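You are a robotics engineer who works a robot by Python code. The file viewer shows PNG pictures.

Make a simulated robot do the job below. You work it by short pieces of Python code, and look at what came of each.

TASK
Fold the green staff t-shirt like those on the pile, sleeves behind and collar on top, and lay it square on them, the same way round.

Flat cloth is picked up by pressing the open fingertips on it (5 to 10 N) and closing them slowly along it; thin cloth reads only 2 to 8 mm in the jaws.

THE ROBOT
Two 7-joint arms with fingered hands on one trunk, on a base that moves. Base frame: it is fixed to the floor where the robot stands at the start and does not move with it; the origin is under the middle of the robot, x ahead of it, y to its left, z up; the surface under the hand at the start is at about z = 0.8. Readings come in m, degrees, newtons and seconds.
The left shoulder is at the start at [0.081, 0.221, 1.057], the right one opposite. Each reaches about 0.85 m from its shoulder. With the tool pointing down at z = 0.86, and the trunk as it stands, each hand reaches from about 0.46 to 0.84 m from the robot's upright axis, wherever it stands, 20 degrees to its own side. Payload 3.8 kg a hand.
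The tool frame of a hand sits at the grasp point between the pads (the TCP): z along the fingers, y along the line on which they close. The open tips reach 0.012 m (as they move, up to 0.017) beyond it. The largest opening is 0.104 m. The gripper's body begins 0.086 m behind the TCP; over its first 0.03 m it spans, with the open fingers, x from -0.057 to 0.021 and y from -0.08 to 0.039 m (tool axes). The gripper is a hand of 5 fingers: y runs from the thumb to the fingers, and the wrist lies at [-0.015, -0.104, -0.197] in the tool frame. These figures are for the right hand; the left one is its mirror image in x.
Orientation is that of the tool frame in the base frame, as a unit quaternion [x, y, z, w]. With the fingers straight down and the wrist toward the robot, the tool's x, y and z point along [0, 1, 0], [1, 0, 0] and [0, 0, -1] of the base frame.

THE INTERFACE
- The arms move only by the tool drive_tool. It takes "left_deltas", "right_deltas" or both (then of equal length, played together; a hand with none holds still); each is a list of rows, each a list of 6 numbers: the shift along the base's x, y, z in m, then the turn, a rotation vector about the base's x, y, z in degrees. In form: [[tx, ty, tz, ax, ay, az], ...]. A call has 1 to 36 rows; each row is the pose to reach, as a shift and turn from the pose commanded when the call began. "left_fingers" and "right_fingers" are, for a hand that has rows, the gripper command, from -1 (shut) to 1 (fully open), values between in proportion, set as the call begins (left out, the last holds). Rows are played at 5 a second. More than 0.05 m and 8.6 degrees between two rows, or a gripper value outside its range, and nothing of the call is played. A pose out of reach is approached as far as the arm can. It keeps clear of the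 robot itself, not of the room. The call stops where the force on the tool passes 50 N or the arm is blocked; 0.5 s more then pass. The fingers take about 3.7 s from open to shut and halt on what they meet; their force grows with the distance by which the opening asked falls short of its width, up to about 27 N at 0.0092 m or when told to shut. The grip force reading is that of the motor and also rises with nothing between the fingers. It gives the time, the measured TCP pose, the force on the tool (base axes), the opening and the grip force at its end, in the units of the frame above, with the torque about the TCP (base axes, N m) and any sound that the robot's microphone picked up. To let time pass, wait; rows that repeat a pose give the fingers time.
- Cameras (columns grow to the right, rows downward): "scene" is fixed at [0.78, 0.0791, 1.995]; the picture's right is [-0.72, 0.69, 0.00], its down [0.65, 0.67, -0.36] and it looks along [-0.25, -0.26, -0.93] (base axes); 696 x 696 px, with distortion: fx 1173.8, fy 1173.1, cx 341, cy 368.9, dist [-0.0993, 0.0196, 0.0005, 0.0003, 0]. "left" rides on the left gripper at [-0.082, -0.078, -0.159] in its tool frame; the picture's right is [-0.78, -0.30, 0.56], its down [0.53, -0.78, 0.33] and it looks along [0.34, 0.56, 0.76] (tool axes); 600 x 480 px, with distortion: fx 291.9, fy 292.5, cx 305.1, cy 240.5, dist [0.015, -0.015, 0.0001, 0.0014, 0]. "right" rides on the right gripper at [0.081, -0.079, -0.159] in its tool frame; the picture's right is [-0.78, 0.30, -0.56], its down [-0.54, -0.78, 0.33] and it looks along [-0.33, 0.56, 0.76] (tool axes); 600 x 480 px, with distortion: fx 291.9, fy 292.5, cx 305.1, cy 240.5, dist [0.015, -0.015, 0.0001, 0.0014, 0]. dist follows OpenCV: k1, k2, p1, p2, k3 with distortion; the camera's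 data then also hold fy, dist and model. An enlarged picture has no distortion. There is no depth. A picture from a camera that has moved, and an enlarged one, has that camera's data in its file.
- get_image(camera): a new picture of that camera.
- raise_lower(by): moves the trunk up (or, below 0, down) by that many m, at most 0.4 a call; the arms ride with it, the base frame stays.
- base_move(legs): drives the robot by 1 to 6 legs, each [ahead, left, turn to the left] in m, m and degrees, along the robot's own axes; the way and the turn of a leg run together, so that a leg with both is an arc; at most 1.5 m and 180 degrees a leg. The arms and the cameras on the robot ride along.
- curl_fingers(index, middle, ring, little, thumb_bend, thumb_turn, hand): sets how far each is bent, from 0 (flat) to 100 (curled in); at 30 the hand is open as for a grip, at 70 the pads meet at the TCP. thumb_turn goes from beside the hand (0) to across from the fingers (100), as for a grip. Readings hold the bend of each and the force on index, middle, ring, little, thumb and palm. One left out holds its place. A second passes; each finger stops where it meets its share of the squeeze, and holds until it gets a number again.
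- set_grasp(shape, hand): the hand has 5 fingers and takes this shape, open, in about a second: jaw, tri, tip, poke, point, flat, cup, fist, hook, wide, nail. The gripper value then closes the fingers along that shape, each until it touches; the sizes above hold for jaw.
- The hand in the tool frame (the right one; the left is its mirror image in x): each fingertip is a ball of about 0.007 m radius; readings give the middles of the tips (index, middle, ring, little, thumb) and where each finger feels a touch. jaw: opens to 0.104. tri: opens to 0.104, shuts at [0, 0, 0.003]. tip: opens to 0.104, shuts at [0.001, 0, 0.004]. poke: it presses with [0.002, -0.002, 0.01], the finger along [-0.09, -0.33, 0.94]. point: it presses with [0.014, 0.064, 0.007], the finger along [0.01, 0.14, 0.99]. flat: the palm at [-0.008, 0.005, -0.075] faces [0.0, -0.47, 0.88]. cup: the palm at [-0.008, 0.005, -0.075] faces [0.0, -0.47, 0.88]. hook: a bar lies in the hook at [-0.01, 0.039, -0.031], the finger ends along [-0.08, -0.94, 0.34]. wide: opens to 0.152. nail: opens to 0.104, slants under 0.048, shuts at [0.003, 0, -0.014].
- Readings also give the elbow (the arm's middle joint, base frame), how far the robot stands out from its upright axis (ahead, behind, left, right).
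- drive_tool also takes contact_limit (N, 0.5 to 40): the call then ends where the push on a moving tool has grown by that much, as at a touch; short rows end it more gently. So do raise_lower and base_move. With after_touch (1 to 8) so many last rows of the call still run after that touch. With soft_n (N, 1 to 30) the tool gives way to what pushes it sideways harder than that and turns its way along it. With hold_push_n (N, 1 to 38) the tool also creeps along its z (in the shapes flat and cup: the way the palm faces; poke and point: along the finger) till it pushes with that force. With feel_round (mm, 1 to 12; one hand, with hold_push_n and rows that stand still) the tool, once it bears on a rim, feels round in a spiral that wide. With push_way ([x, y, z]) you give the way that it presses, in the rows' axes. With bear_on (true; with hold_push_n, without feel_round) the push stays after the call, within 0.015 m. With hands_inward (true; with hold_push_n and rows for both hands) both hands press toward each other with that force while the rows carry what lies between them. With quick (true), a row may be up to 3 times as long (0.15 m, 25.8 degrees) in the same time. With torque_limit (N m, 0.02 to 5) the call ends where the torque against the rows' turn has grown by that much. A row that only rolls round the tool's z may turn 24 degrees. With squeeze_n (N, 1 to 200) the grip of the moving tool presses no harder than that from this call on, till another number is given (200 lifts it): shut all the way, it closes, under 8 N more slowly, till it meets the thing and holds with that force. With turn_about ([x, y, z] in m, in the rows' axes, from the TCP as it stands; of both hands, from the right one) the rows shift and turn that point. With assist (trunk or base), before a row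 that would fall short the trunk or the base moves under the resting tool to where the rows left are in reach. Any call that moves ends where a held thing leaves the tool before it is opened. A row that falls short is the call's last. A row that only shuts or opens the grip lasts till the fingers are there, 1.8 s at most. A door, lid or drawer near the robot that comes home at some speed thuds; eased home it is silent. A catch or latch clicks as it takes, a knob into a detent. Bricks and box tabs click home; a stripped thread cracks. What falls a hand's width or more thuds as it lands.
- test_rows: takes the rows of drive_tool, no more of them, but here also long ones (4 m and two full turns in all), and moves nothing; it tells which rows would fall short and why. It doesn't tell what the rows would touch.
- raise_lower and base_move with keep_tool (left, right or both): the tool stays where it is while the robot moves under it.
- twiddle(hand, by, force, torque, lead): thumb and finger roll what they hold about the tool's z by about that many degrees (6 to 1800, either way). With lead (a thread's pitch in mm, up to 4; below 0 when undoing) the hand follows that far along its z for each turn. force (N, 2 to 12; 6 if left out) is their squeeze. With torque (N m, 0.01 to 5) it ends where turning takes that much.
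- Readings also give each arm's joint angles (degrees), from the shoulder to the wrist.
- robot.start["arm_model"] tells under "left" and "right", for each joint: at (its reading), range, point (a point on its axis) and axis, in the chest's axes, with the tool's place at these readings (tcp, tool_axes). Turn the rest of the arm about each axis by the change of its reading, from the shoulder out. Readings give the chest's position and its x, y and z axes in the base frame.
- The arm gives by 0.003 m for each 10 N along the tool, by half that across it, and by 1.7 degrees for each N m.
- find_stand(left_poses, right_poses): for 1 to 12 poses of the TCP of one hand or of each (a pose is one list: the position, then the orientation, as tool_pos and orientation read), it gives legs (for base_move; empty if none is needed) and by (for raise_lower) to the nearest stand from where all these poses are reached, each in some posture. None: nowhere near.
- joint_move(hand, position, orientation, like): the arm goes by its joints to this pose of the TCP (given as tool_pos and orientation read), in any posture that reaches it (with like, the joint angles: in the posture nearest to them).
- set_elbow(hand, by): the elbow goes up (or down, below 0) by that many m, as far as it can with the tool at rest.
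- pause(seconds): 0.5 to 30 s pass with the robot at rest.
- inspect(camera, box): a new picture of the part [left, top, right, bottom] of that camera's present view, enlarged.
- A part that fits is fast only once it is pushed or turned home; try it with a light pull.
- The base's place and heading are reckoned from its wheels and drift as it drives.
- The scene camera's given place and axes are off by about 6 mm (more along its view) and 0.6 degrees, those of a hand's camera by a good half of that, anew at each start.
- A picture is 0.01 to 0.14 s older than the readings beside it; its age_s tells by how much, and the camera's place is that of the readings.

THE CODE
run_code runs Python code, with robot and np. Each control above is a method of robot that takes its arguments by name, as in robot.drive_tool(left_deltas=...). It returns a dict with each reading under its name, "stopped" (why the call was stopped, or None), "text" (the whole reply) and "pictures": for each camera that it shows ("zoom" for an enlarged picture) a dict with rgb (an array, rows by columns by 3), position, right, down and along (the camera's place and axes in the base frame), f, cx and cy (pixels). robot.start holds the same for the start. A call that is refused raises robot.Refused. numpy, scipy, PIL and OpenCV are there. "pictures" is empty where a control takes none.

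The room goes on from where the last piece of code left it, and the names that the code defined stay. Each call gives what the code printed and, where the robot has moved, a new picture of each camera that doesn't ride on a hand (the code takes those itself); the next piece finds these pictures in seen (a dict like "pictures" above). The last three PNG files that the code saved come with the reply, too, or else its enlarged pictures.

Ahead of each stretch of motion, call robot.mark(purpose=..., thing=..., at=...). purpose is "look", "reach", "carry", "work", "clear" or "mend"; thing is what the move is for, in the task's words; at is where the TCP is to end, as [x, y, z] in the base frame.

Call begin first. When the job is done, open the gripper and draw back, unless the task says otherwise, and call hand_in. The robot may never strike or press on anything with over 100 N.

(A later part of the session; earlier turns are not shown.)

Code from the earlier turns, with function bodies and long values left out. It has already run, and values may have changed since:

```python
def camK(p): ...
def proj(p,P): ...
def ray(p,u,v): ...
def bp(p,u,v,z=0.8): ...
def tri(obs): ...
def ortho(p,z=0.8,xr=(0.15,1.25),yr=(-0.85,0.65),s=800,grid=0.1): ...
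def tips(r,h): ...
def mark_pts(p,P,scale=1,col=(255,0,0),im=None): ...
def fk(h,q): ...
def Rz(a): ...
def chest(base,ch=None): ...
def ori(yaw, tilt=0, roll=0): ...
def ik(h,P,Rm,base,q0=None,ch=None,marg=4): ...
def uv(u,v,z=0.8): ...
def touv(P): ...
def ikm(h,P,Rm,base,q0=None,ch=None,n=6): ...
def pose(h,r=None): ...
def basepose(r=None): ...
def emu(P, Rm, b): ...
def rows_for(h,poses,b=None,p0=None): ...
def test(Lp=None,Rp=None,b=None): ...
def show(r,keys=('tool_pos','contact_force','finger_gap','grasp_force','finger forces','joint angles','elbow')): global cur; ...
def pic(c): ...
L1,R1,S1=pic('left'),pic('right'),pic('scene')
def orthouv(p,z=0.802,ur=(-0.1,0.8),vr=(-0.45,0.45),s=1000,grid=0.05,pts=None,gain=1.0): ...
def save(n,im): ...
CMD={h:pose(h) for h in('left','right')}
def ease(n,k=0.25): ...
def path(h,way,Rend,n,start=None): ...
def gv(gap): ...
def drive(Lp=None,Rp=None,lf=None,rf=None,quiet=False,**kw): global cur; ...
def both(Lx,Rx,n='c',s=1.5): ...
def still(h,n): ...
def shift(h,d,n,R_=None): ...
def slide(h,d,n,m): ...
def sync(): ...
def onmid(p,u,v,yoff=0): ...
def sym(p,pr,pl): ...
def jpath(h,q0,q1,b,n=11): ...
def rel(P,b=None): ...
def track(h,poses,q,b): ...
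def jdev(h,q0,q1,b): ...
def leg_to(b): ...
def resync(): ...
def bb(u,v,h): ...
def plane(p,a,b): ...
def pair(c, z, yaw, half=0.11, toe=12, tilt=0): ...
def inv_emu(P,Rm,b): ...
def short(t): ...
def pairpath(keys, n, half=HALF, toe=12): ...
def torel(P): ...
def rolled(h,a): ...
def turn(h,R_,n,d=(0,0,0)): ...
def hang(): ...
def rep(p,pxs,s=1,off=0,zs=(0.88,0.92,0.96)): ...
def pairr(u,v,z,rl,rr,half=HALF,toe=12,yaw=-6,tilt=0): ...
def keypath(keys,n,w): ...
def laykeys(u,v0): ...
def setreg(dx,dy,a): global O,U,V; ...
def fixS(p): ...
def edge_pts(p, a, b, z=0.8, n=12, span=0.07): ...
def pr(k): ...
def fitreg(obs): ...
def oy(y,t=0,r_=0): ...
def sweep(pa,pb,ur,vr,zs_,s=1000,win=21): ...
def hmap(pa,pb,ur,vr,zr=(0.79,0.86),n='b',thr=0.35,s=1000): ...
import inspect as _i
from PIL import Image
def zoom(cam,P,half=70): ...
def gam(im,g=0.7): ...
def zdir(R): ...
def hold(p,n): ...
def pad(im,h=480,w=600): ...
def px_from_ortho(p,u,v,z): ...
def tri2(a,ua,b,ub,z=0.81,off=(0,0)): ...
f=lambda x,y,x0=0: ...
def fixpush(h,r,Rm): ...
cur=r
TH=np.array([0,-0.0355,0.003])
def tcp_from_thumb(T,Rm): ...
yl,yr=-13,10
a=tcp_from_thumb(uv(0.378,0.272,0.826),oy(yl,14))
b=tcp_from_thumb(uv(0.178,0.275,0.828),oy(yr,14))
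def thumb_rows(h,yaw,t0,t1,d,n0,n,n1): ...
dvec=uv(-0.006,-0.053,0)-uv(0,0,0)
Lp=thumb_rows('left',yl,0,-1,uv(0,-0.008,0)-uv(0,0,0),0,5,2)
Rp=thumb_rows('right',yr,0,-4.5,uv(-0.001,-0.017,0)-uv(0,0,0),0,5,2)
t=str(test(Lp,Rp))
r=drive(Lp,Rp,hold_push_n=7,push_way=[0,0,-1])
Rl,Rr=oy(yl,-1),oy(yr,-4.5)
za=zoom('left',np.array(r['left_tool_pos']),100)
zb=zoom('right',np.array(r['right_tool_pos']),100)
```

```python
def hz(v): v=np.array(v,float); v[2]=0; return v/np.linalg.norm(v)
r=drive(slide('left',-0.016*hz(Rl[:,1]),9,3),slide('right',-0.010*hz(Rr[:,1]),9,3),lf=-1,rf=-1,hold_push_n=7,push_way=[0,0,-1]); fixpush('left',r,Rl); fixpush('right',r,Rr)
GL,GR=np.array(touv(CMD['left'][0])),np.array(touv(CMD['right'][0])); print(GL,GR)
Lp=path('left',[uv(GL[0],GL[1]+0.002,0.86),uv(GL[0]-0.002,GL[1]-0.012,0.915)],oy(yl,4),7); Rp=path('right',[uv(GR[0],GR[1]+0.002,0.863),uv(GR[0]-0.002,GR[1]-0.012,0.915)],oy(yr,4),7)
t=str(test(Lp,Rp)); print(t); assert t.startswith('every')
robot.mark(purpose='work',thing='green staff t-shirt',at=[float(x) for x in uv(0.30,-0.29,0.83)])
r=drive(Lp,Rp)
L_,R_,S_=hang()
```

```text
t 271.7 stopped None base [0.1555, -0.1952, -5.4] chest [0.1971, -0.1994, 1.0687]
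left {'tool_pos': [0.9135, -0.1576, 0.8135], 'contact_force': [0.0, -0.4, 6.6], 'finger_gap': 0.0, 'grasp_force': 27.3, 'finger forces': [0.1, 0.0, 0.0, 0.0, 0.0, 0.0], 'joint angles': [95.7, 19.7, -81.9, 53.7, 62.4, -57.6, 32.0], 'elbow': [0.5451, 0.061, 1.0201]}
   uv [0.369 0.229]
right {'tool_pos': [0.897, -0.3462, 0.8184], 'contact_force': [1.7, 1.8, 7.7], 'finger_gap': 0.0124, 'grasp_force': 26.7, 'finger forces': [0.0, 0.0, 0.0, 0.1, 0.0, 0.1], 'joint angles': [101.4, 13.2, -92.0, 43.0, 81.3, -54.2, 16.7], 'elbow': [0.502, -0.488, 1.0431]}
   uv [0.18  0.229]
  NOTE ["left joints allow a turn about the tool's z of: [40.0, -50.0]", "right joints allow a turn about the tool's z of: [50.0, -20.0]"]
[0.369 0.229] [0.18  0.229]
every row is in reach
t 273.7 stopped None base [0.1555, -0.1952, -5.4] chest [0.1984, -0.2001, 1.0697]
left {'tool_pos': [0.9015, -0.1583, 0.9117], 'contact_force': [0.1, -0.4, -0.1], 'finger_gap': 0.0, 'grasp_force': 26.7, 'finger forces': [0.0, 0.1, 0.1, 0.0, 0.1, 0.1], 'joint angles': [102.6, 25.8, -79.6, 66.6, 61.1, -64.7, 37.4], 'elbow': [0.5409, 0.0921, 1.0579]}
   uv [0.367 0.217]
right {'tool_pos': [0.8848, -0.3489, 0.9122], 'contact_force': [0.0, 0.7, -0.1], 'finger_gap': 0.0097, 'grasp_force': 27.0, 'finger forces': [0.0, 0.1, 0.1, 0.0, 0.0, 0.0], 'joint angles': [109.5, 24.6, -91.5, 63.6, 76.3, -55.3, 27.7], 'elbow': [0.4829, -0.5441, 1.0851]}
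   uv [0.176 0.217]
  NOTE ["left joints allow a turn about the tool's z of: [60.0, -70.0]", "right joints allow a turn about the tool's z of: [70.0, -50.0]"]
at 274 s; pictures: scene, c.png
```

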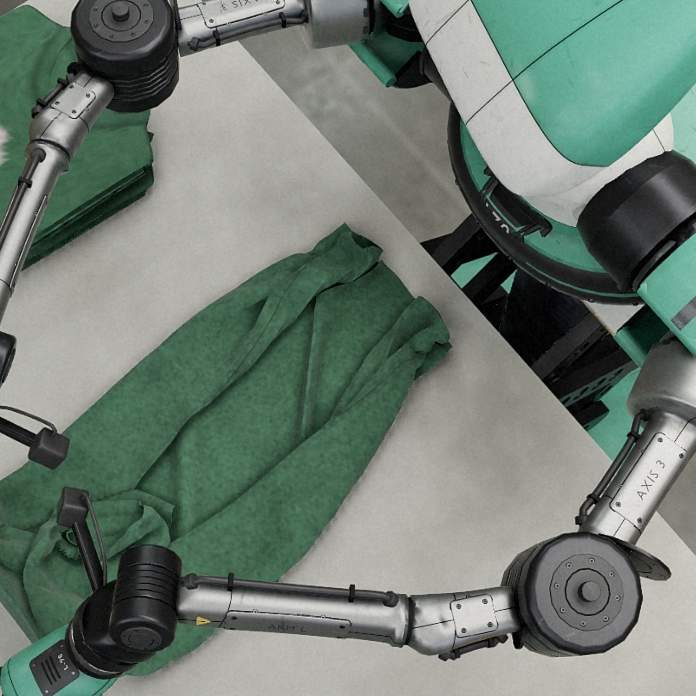

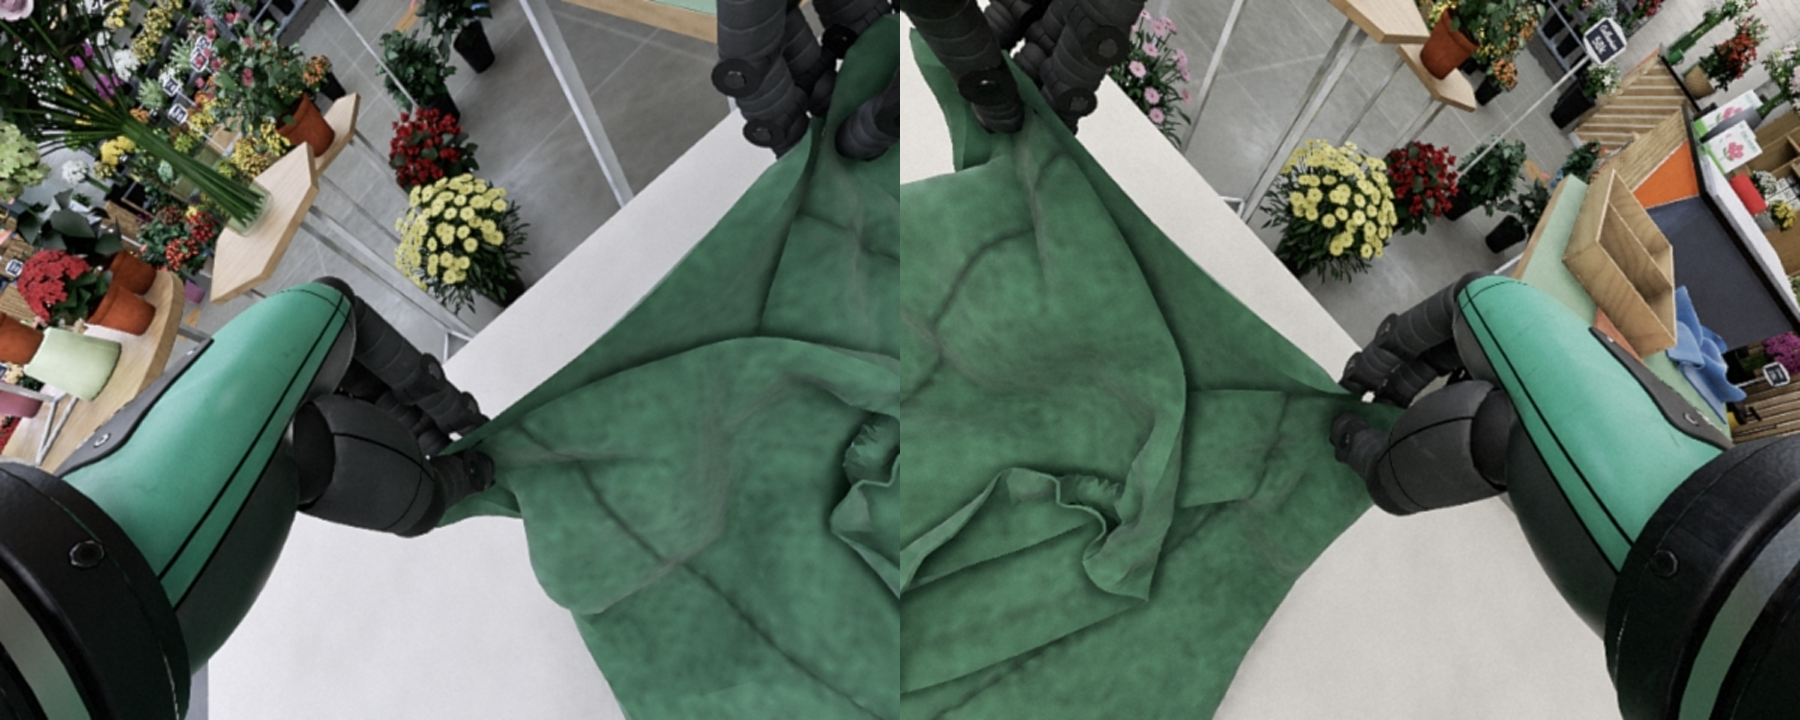

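```python
Lp=path('left',[uv(0.363,0.185,0.985),uv(0.357,0.128,1.04)],oy(-13,8),8); Rp=path('right',[uv(0.173,0.19,0.985),uv(0.167,0.138,1.04)],oy(10,8),8)
t=str(test(Lp,Rp)); print(t); assert t.startswith('every')
r=drive(Lp,Rp,quiet=True)
B10=bb(0.228,-0.787,-5.4)
r=robot.base_move(legs=[leg_to(B10)]); cur=r; resync()
print(r['stopped'], r['robot x, y, heading'], touv(np.array([*r['robot x, y, heading'][:2],0])),r['left_grasp_force'],r['right_grasp_force'])
for h in ('left','right'): print(h,np.round(touv(CMD[h][0]),3),CMD[h][0][2])
L_,R_,S_=hang()
save('o',orthouv(S_,z=0.806,ur=(-0.1,0.55),vr=(-0.42,0.2),s=1600,gain=1.3))
```

```text
every row is in reach
  NOTE ["left joints allow a turn about the tool's z of: [100.0, -100.0]", "right joints allow a turn about the tool's z of: [110.0, -90.0]"]
None [-0.1132, -0.2139, -5.2] [ 0.224 -0.789] 26.7 26.9
left [ 0.321 -0.137] 1.0361
right [ 0.129 -0.126] 1.0359
at 283 s; pictures: scene, c.png, o.png
```

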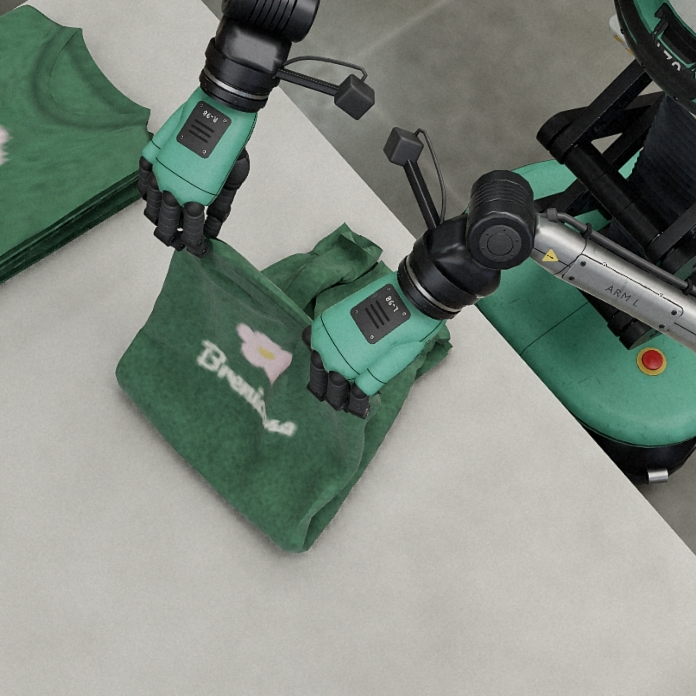

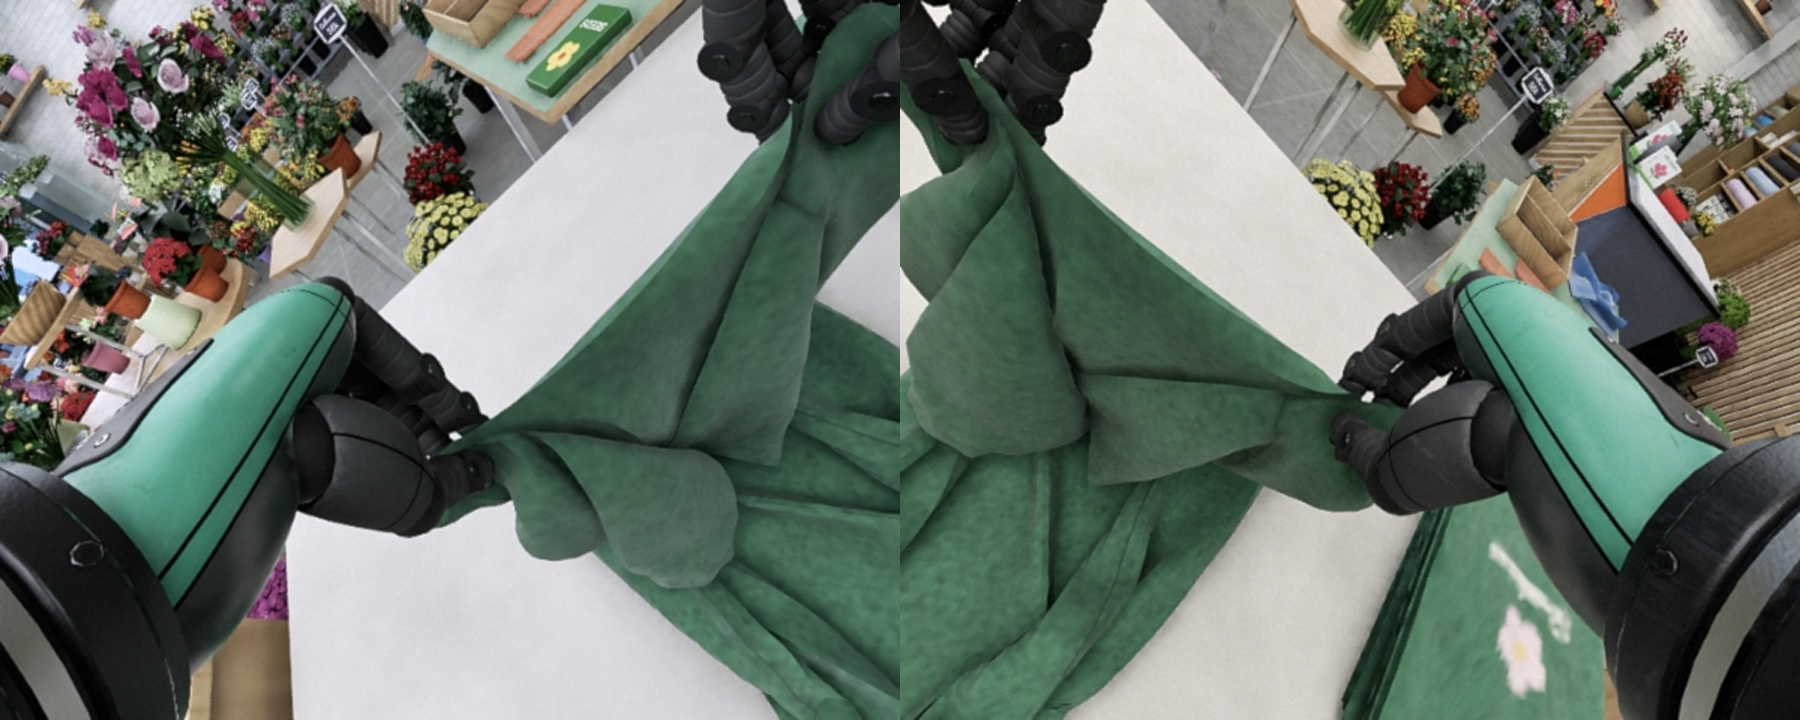

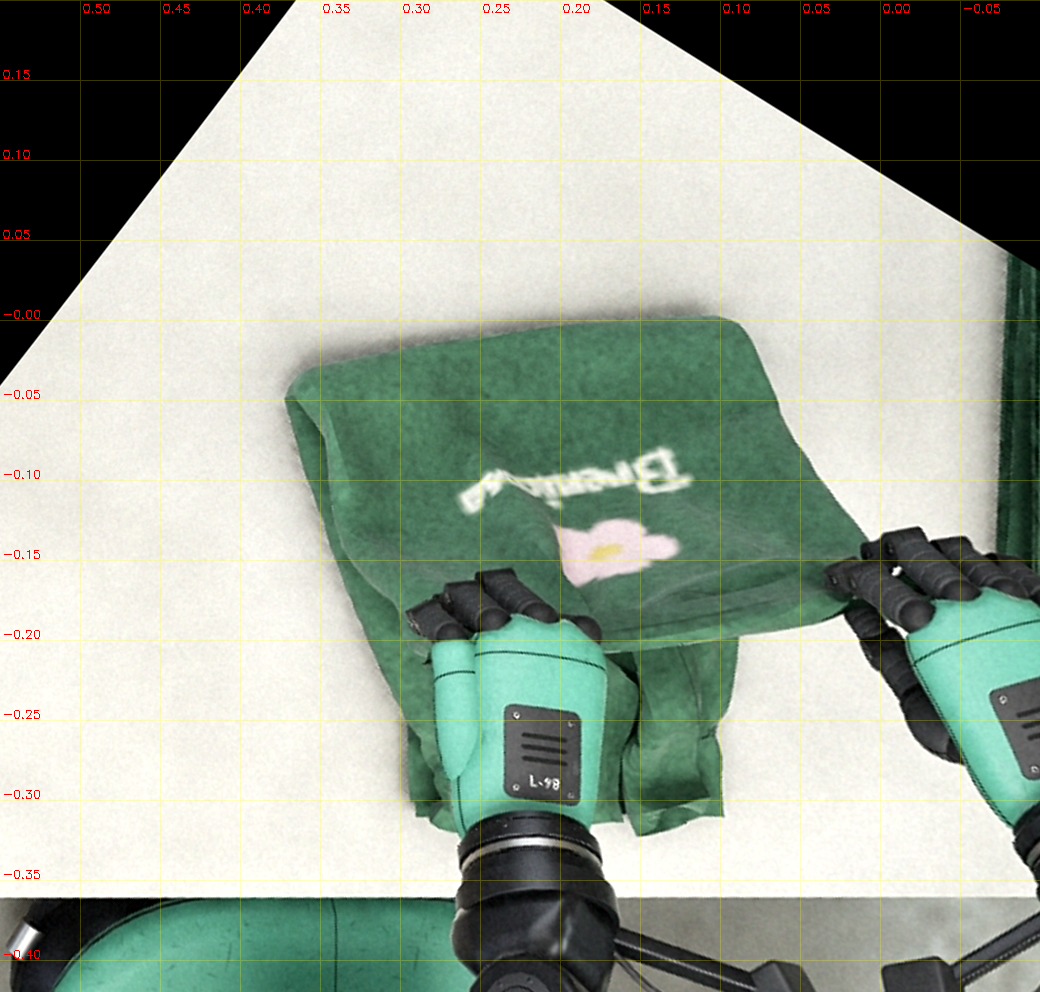

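```python
Lp=path('left',[uv(0.33,-0.06,1.075),uv(0.337,-0.015,1.085)],oy(-13,16),7); Rp=path('right',[uv(0.139,-0.048,1.075),uv(0.146,0.0,1.085)],oy(10,16),7)
Lp+=path('left',[uv(0.331,-0.065,1.02),uv(0.32,-0.16,0.935),uv(0.31,-0.245,0.872),uv(0.305,-0.285,0.85)],oy(-13,8),15,start=Lp[-1])
Rp+=path('right',[uv(0.14,-0.048,1.02),uv(0.13,-0.143,0.935),uv(0.12,-0.228,0.872),uv(0.116,-0.268,0.85)],oy(11,8),15,start=Rp[-1])
t=str(test(Lp,Rp)); print(t); assert t.startswith('every')
robot.mark(purpose='work',thing='green staff t-shirt',at=[float(x) for x in Lp[-1][0]])
r=drive(Lp,Rp)
L_,R_,S_=hang()
save('o',np.hstack([orthouv(p,z=0.815,ur=(-0.02,0.47),vr=(-0.4,0.1),s=1250,gain=1.3) for p in (S_,L_,R_)]))
```

```text
every row is in reach
t 288.6 stopped None base [-0.1131, -0.2139, -5.2] chest [-0.0688, -0.2164, 1.0672]
left {'tool_pos': [0.3949, -0.1764, 0.8507], 'contact_force': [0.6, -1.3, 0.6], 'finger_gap': 0.0, 'grasp_force': 26.5, 'finger forces': [0.0, 0.1, 0.1, 0.0, 0.1, 0.0], 'joint angles': [93.6, 50.7, -84.3, 131.0, 39.7, -79.7, 75.9], 'elbow': [0.2111, 0.1889, 1.0222]}
   uv [ 0.305 -0.286]
right {'tool_pos': [0.3955, -0.3661, 0.8504], 'contact_force': [0.3, 1.3, 0.2], 'finger_gap': 0.0092, 'grasp_force': 26.9, 'finger forces': [0.0, 0.0, 0.0, 0.0, 0.1, 0.0], 'joint angles': [105.7, 59.4, -96.5, 129.1, 46.6, -61.2, 65.4], 'elbow': [0.103, -0.6911, 1.058]}
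   uv [ 0.116 -0.269]
  NOTE ["left joints allow a turn about the tool's z of: [230.0, -100.0]", "right joints allow a turn about the tool's z of: [110.0, -220.0]"]
at 289 s; pictures: scene, c.png, o.png
```

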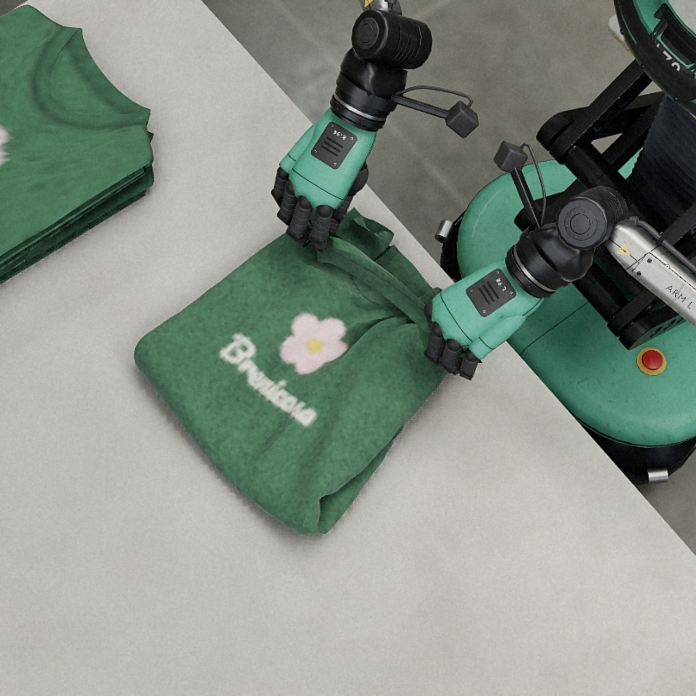

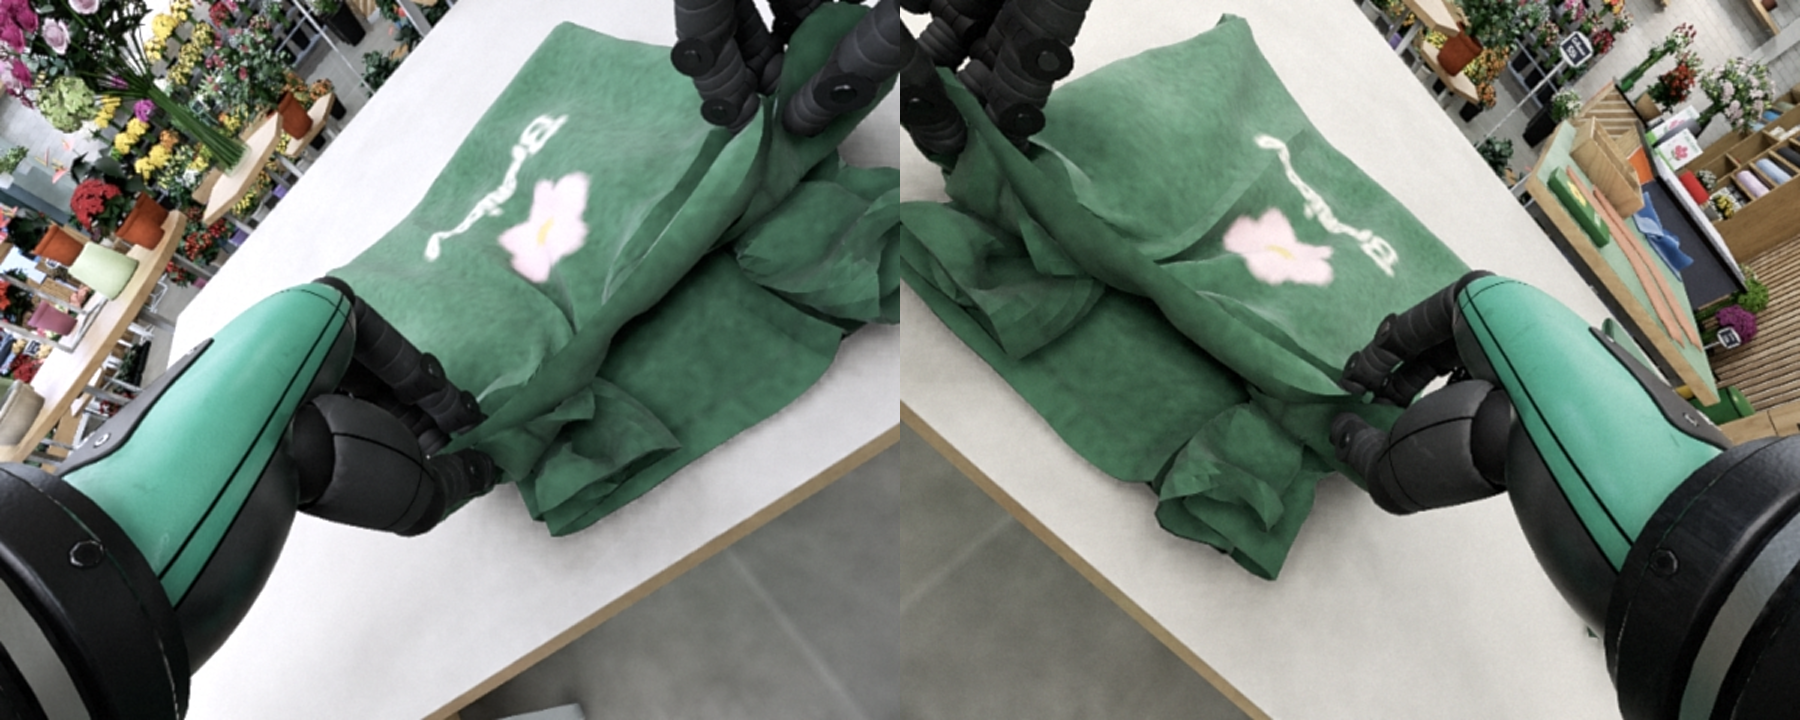

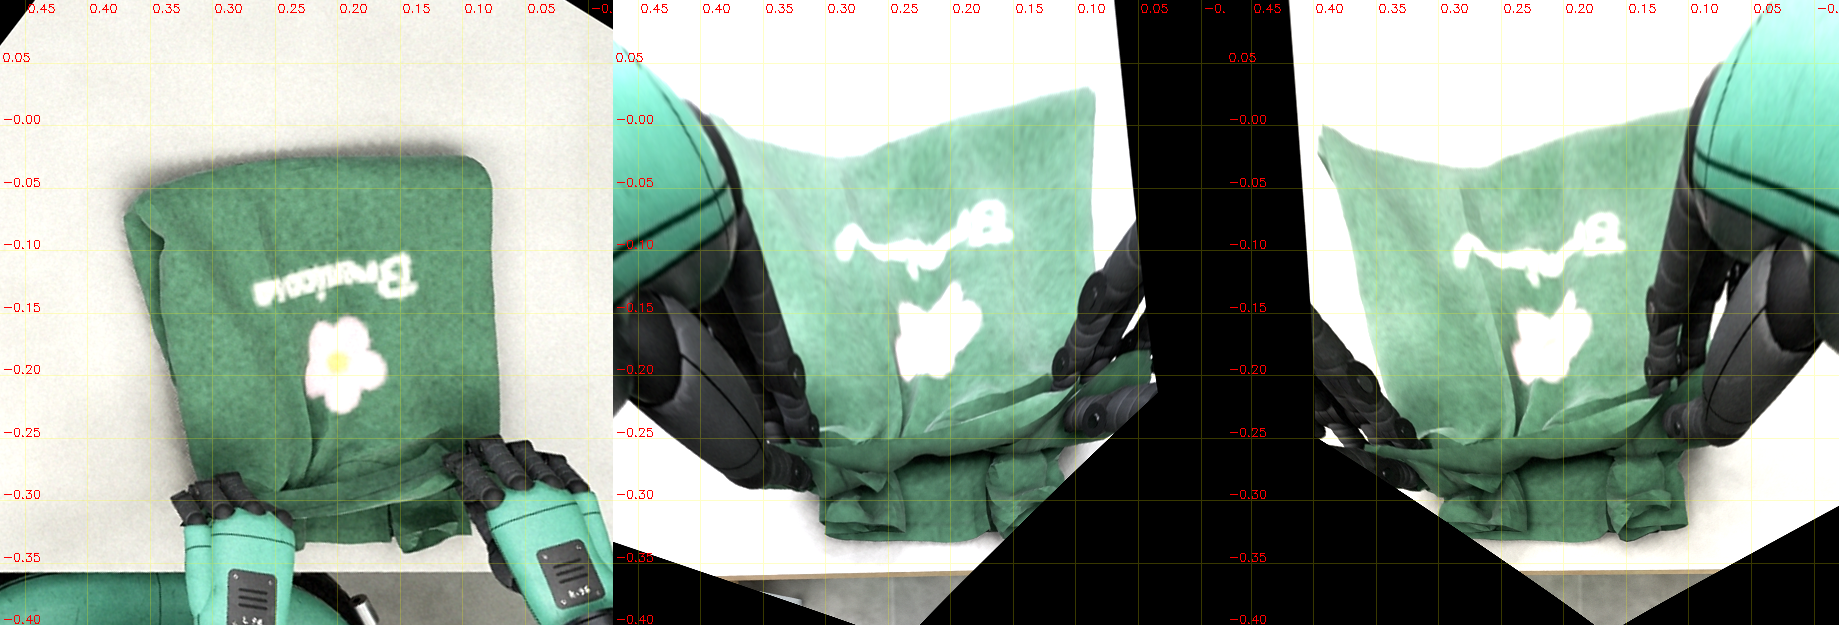

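```python
o1=orthouv(R1,z=0.845,ur=(-0.42,0.0),vr=(-0.28,0.22),s=1800,grid=0.02,gain=1.2)
zs=zoom('scene',uv(0.22,-0.17,0.82),190)
o2=orthouv(zs,z=0.825,ur=(0.02,0.44),vr=(-0.42,0.08),s=1800,grid=0.02,gain=1.3)
save('o',np.hstack([o1,o2]))
```

```text
at 293 s; pictures: o.png
```

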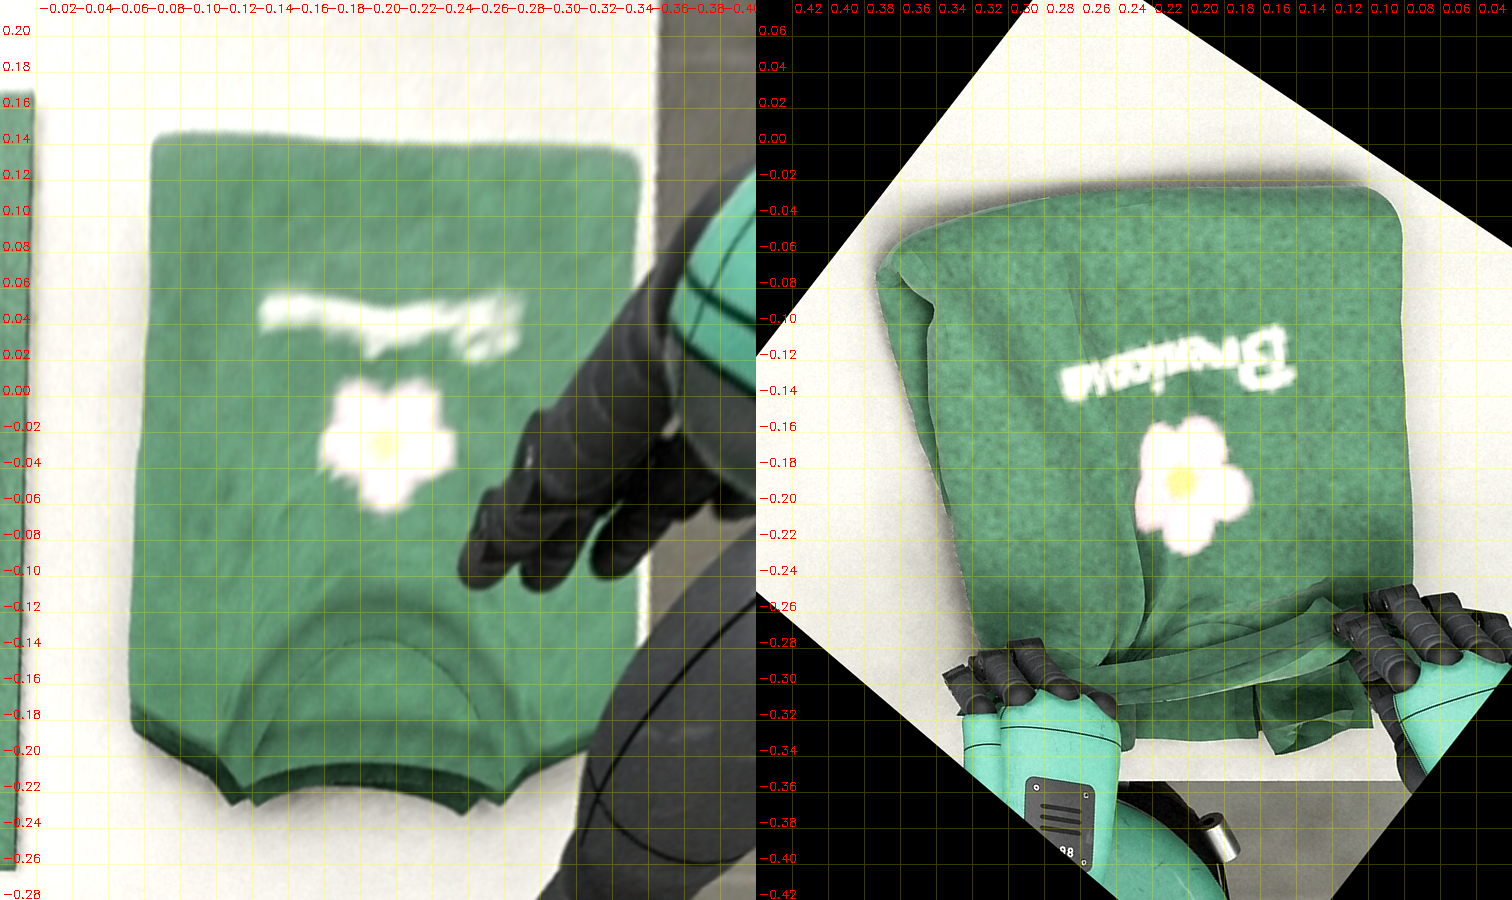

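```python
ax_=np.array([-0.07,-1.0])
def seq(h,u0,v0,yaw):
    R_=oy(yaw,6)
    p=path(h,[uv(u0,v0,0.845)],R_,2)
    p+=path(h,[uv(u0+0.025*ax_[0],v0+0.025*ax_[1],0.843)],R_,8,start=p[-1])
    p+=path(h,[uv(u0+0.078*ax_[0],v0+0.078*ax_[1],0.841)],oy(yaw,0),6,start=p[-1])
    p+=path(h,[uv(u0+0.078*ax_[0],v0+0.08*ax_[1],0.872),uv(u0+0.05*ax_[0],v0+0.06*ax_[1],0.905)],oy(yaw,0),5,start=p[-1])
    return p
Lp=seq('left',0.312,-0.276,-13); Rp=seq('right',0.126,-0.26,11)
t=str(test(Lp,Rp)); print(t)
```

```text
every row is in reach
at 296 s; pictures: scene
```

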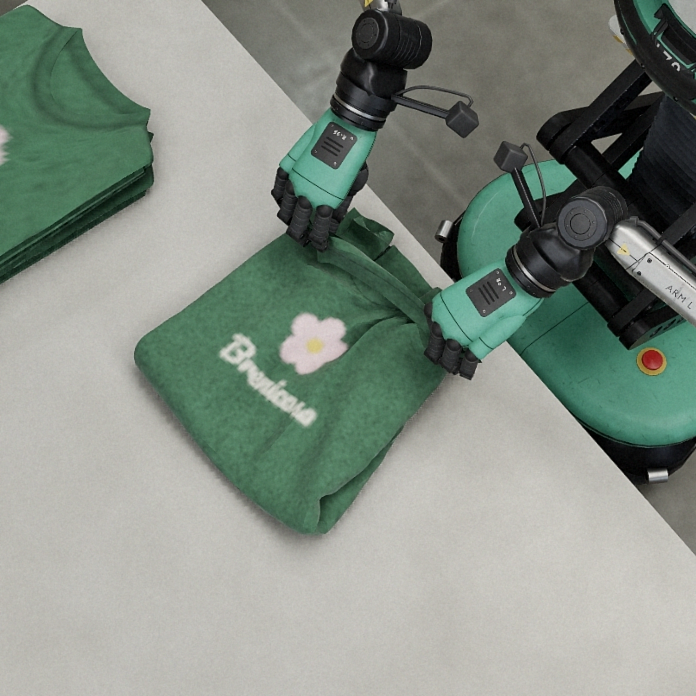

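```python
Lp=[(p+np.array([0,0,0.002]),R__) for p,R__ in Lp]; Rp=[(p+np.array([0,0,0.002]),R__) for p,R__ in Rp]
robot.mark(purpose='work',thing='collar of the green staff t-shirt',at=[float(x) for x in Lp[-1][0]])
r=drive(Lp[:2],Rp[:2],quiet=True)
r=drive(Lp[2:],Rp[2:],lf=gv(0.05),rf=gv(0.05))
L_,R_,S_=hang()
save('o',np.hstack([orthouv(p,z=0.815,ur=(-0.02,0.47),vr=(-0.42,0.08),s=1250,gain=1.3) for p in (S_,L_,R_)]))
```

```text
NOTE ["left joints allow a turn about the tool's z of: [230.0, -100.0]", "right joints allow a turn about the tool's z of: [120.0, -210.0]"]
t 300.7 stopped None base [-0.1131, -0.2139, -5.2] chest [-0.0683, -0.2164, 1.0667]
left {'tool_pos': [0.345, -0.1682, 0.9076], 'contact_force': [0.0, -0.1, 0.2], 'finger_gap': 0.0506, 'grasp_force': 0.0, 'finger forces': [0.0, 0.1, 0.0, 0.0, 0.1, 0.0], 'joint angles': [100.6, 51.1, -76.4, 135.3, 59.8, -89.9, 74.4], 'elbow': [0.2121, 0.1908, 1.0498]}
   uv [ 0.309 -0.336]
right {'tool_pos': [0.3438, -0.355, 0.9075], 'contact_force': [0.0, -0.1, -0.3], 'finger_gap': 0.0496, 'grasp_force': 0.0, 'finger forces': [0.0, 0.1, 0.0, 0.0, 0.1, 0.1], 'joint angles': [115.1, 58.7, -91.3, 133.4, 67.1, -72.9, 62.4], 'elbow': [0.1041, -0.689, 1.0889]}
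   uv [ 0.123 -0.321]
  NOTE ["left joints allow a turn about the tool's z of: [230.0, -130.0]", "right joints allow a turn about the tool's z of: [140.0, -220.0]"]
at 301 s; pictures: scene, c.png, o.png
```

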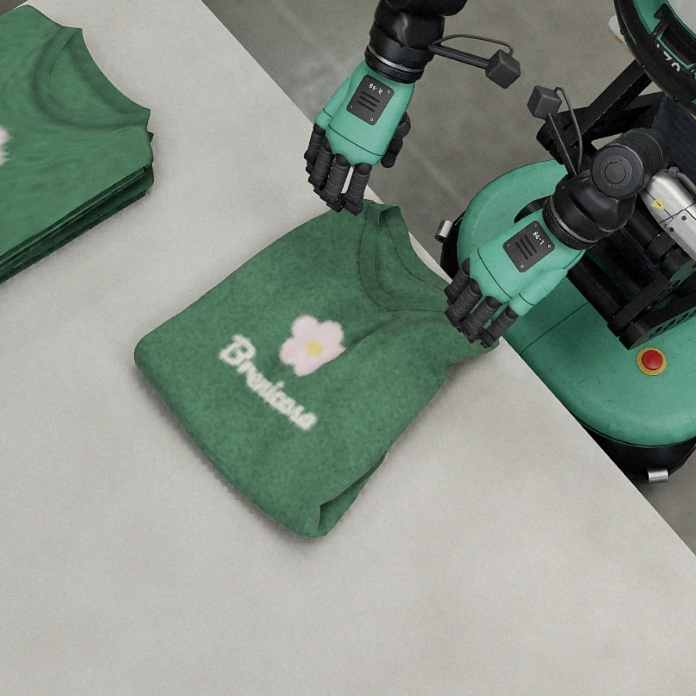

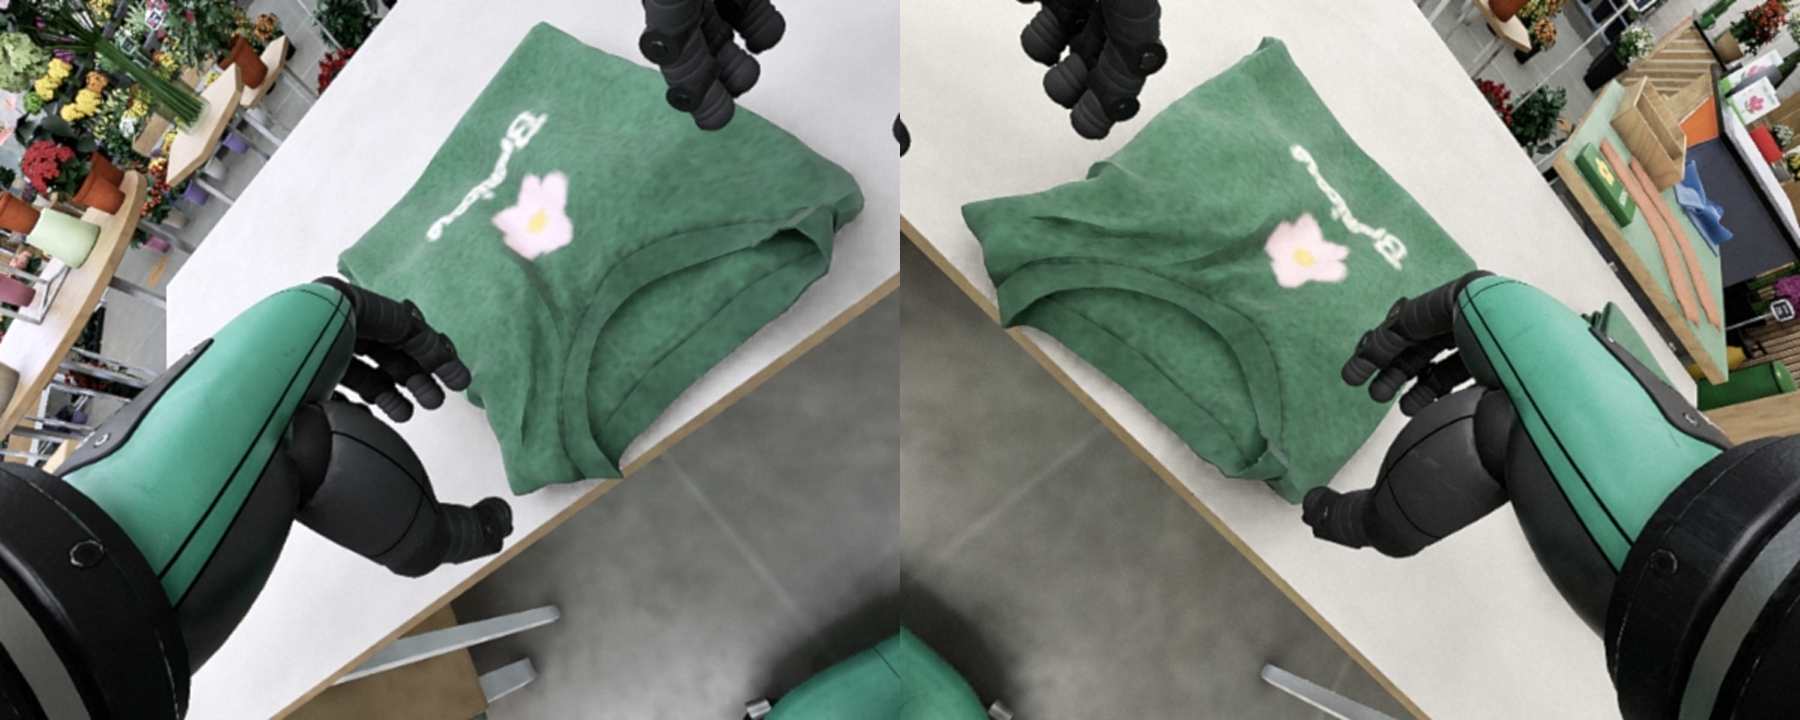

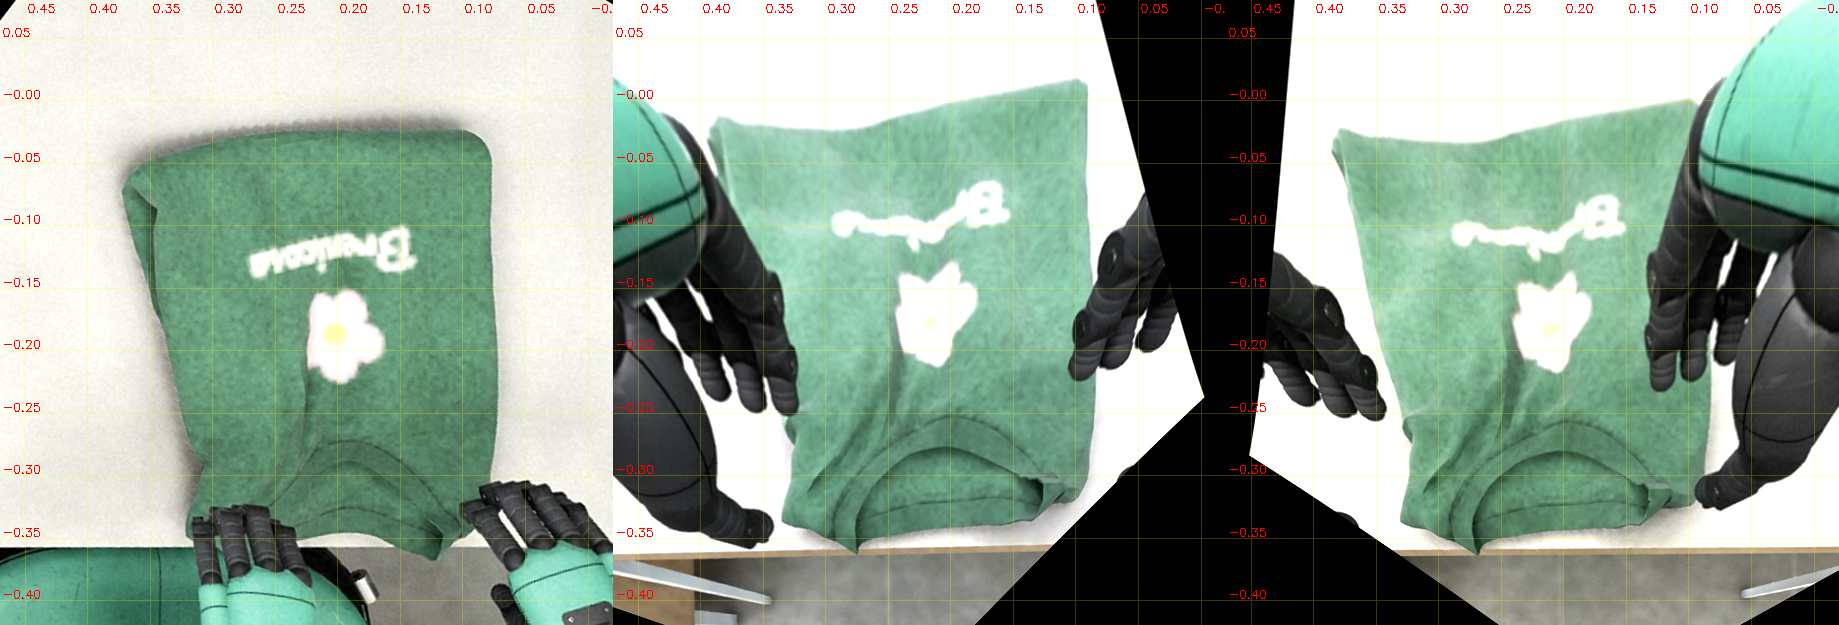

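```python
za=zoom('left',uv(0.30,-0.31,0.82),75); zb=zoom('right',uv(0.125,-0.31,0.825),75); zc=zoom('right',uv(0.30,-0.31,0.82),50); zd=zoom('left',uv(0.125,-0.31,0.825),50)
Image.fromarray(np.vstack([np.hstack([pad(gam(za['rgb'])),pad(gam(zb['rgb']))]),np.hstack([pad(gam(zc['rgb'])),pad(gam(zd['rgb']))])])).resize((1600,1280),Image.LANCZOS).save('z.png')
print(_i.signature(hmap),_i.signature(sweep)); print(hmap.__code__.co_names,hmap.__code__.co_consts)
zs=zoom('scene',uv(0.21,-0.2,0.82),200)
save('o',orthouv(zs,z=0.825,ur=(0.02,0.44),vr=(-0.42,0.02),s=2400,grid=0.02,gain=1.4))
```

```text
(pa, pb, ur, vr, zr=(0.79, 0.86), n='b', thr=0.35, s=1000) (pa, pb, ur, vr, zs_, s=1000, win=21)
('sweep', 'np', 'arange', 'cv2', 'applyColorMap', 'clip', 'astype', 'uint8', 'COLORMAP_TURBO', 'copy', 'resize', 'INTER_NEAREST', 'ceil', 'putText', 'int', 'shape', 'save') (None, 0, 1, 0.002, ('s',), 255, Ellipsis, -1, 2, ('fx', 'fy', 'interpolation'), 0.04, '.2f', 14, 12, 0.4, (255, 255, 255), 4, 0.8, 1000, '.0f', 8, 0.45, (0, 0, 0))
at 301 s; pictures: z.png, o.png
```

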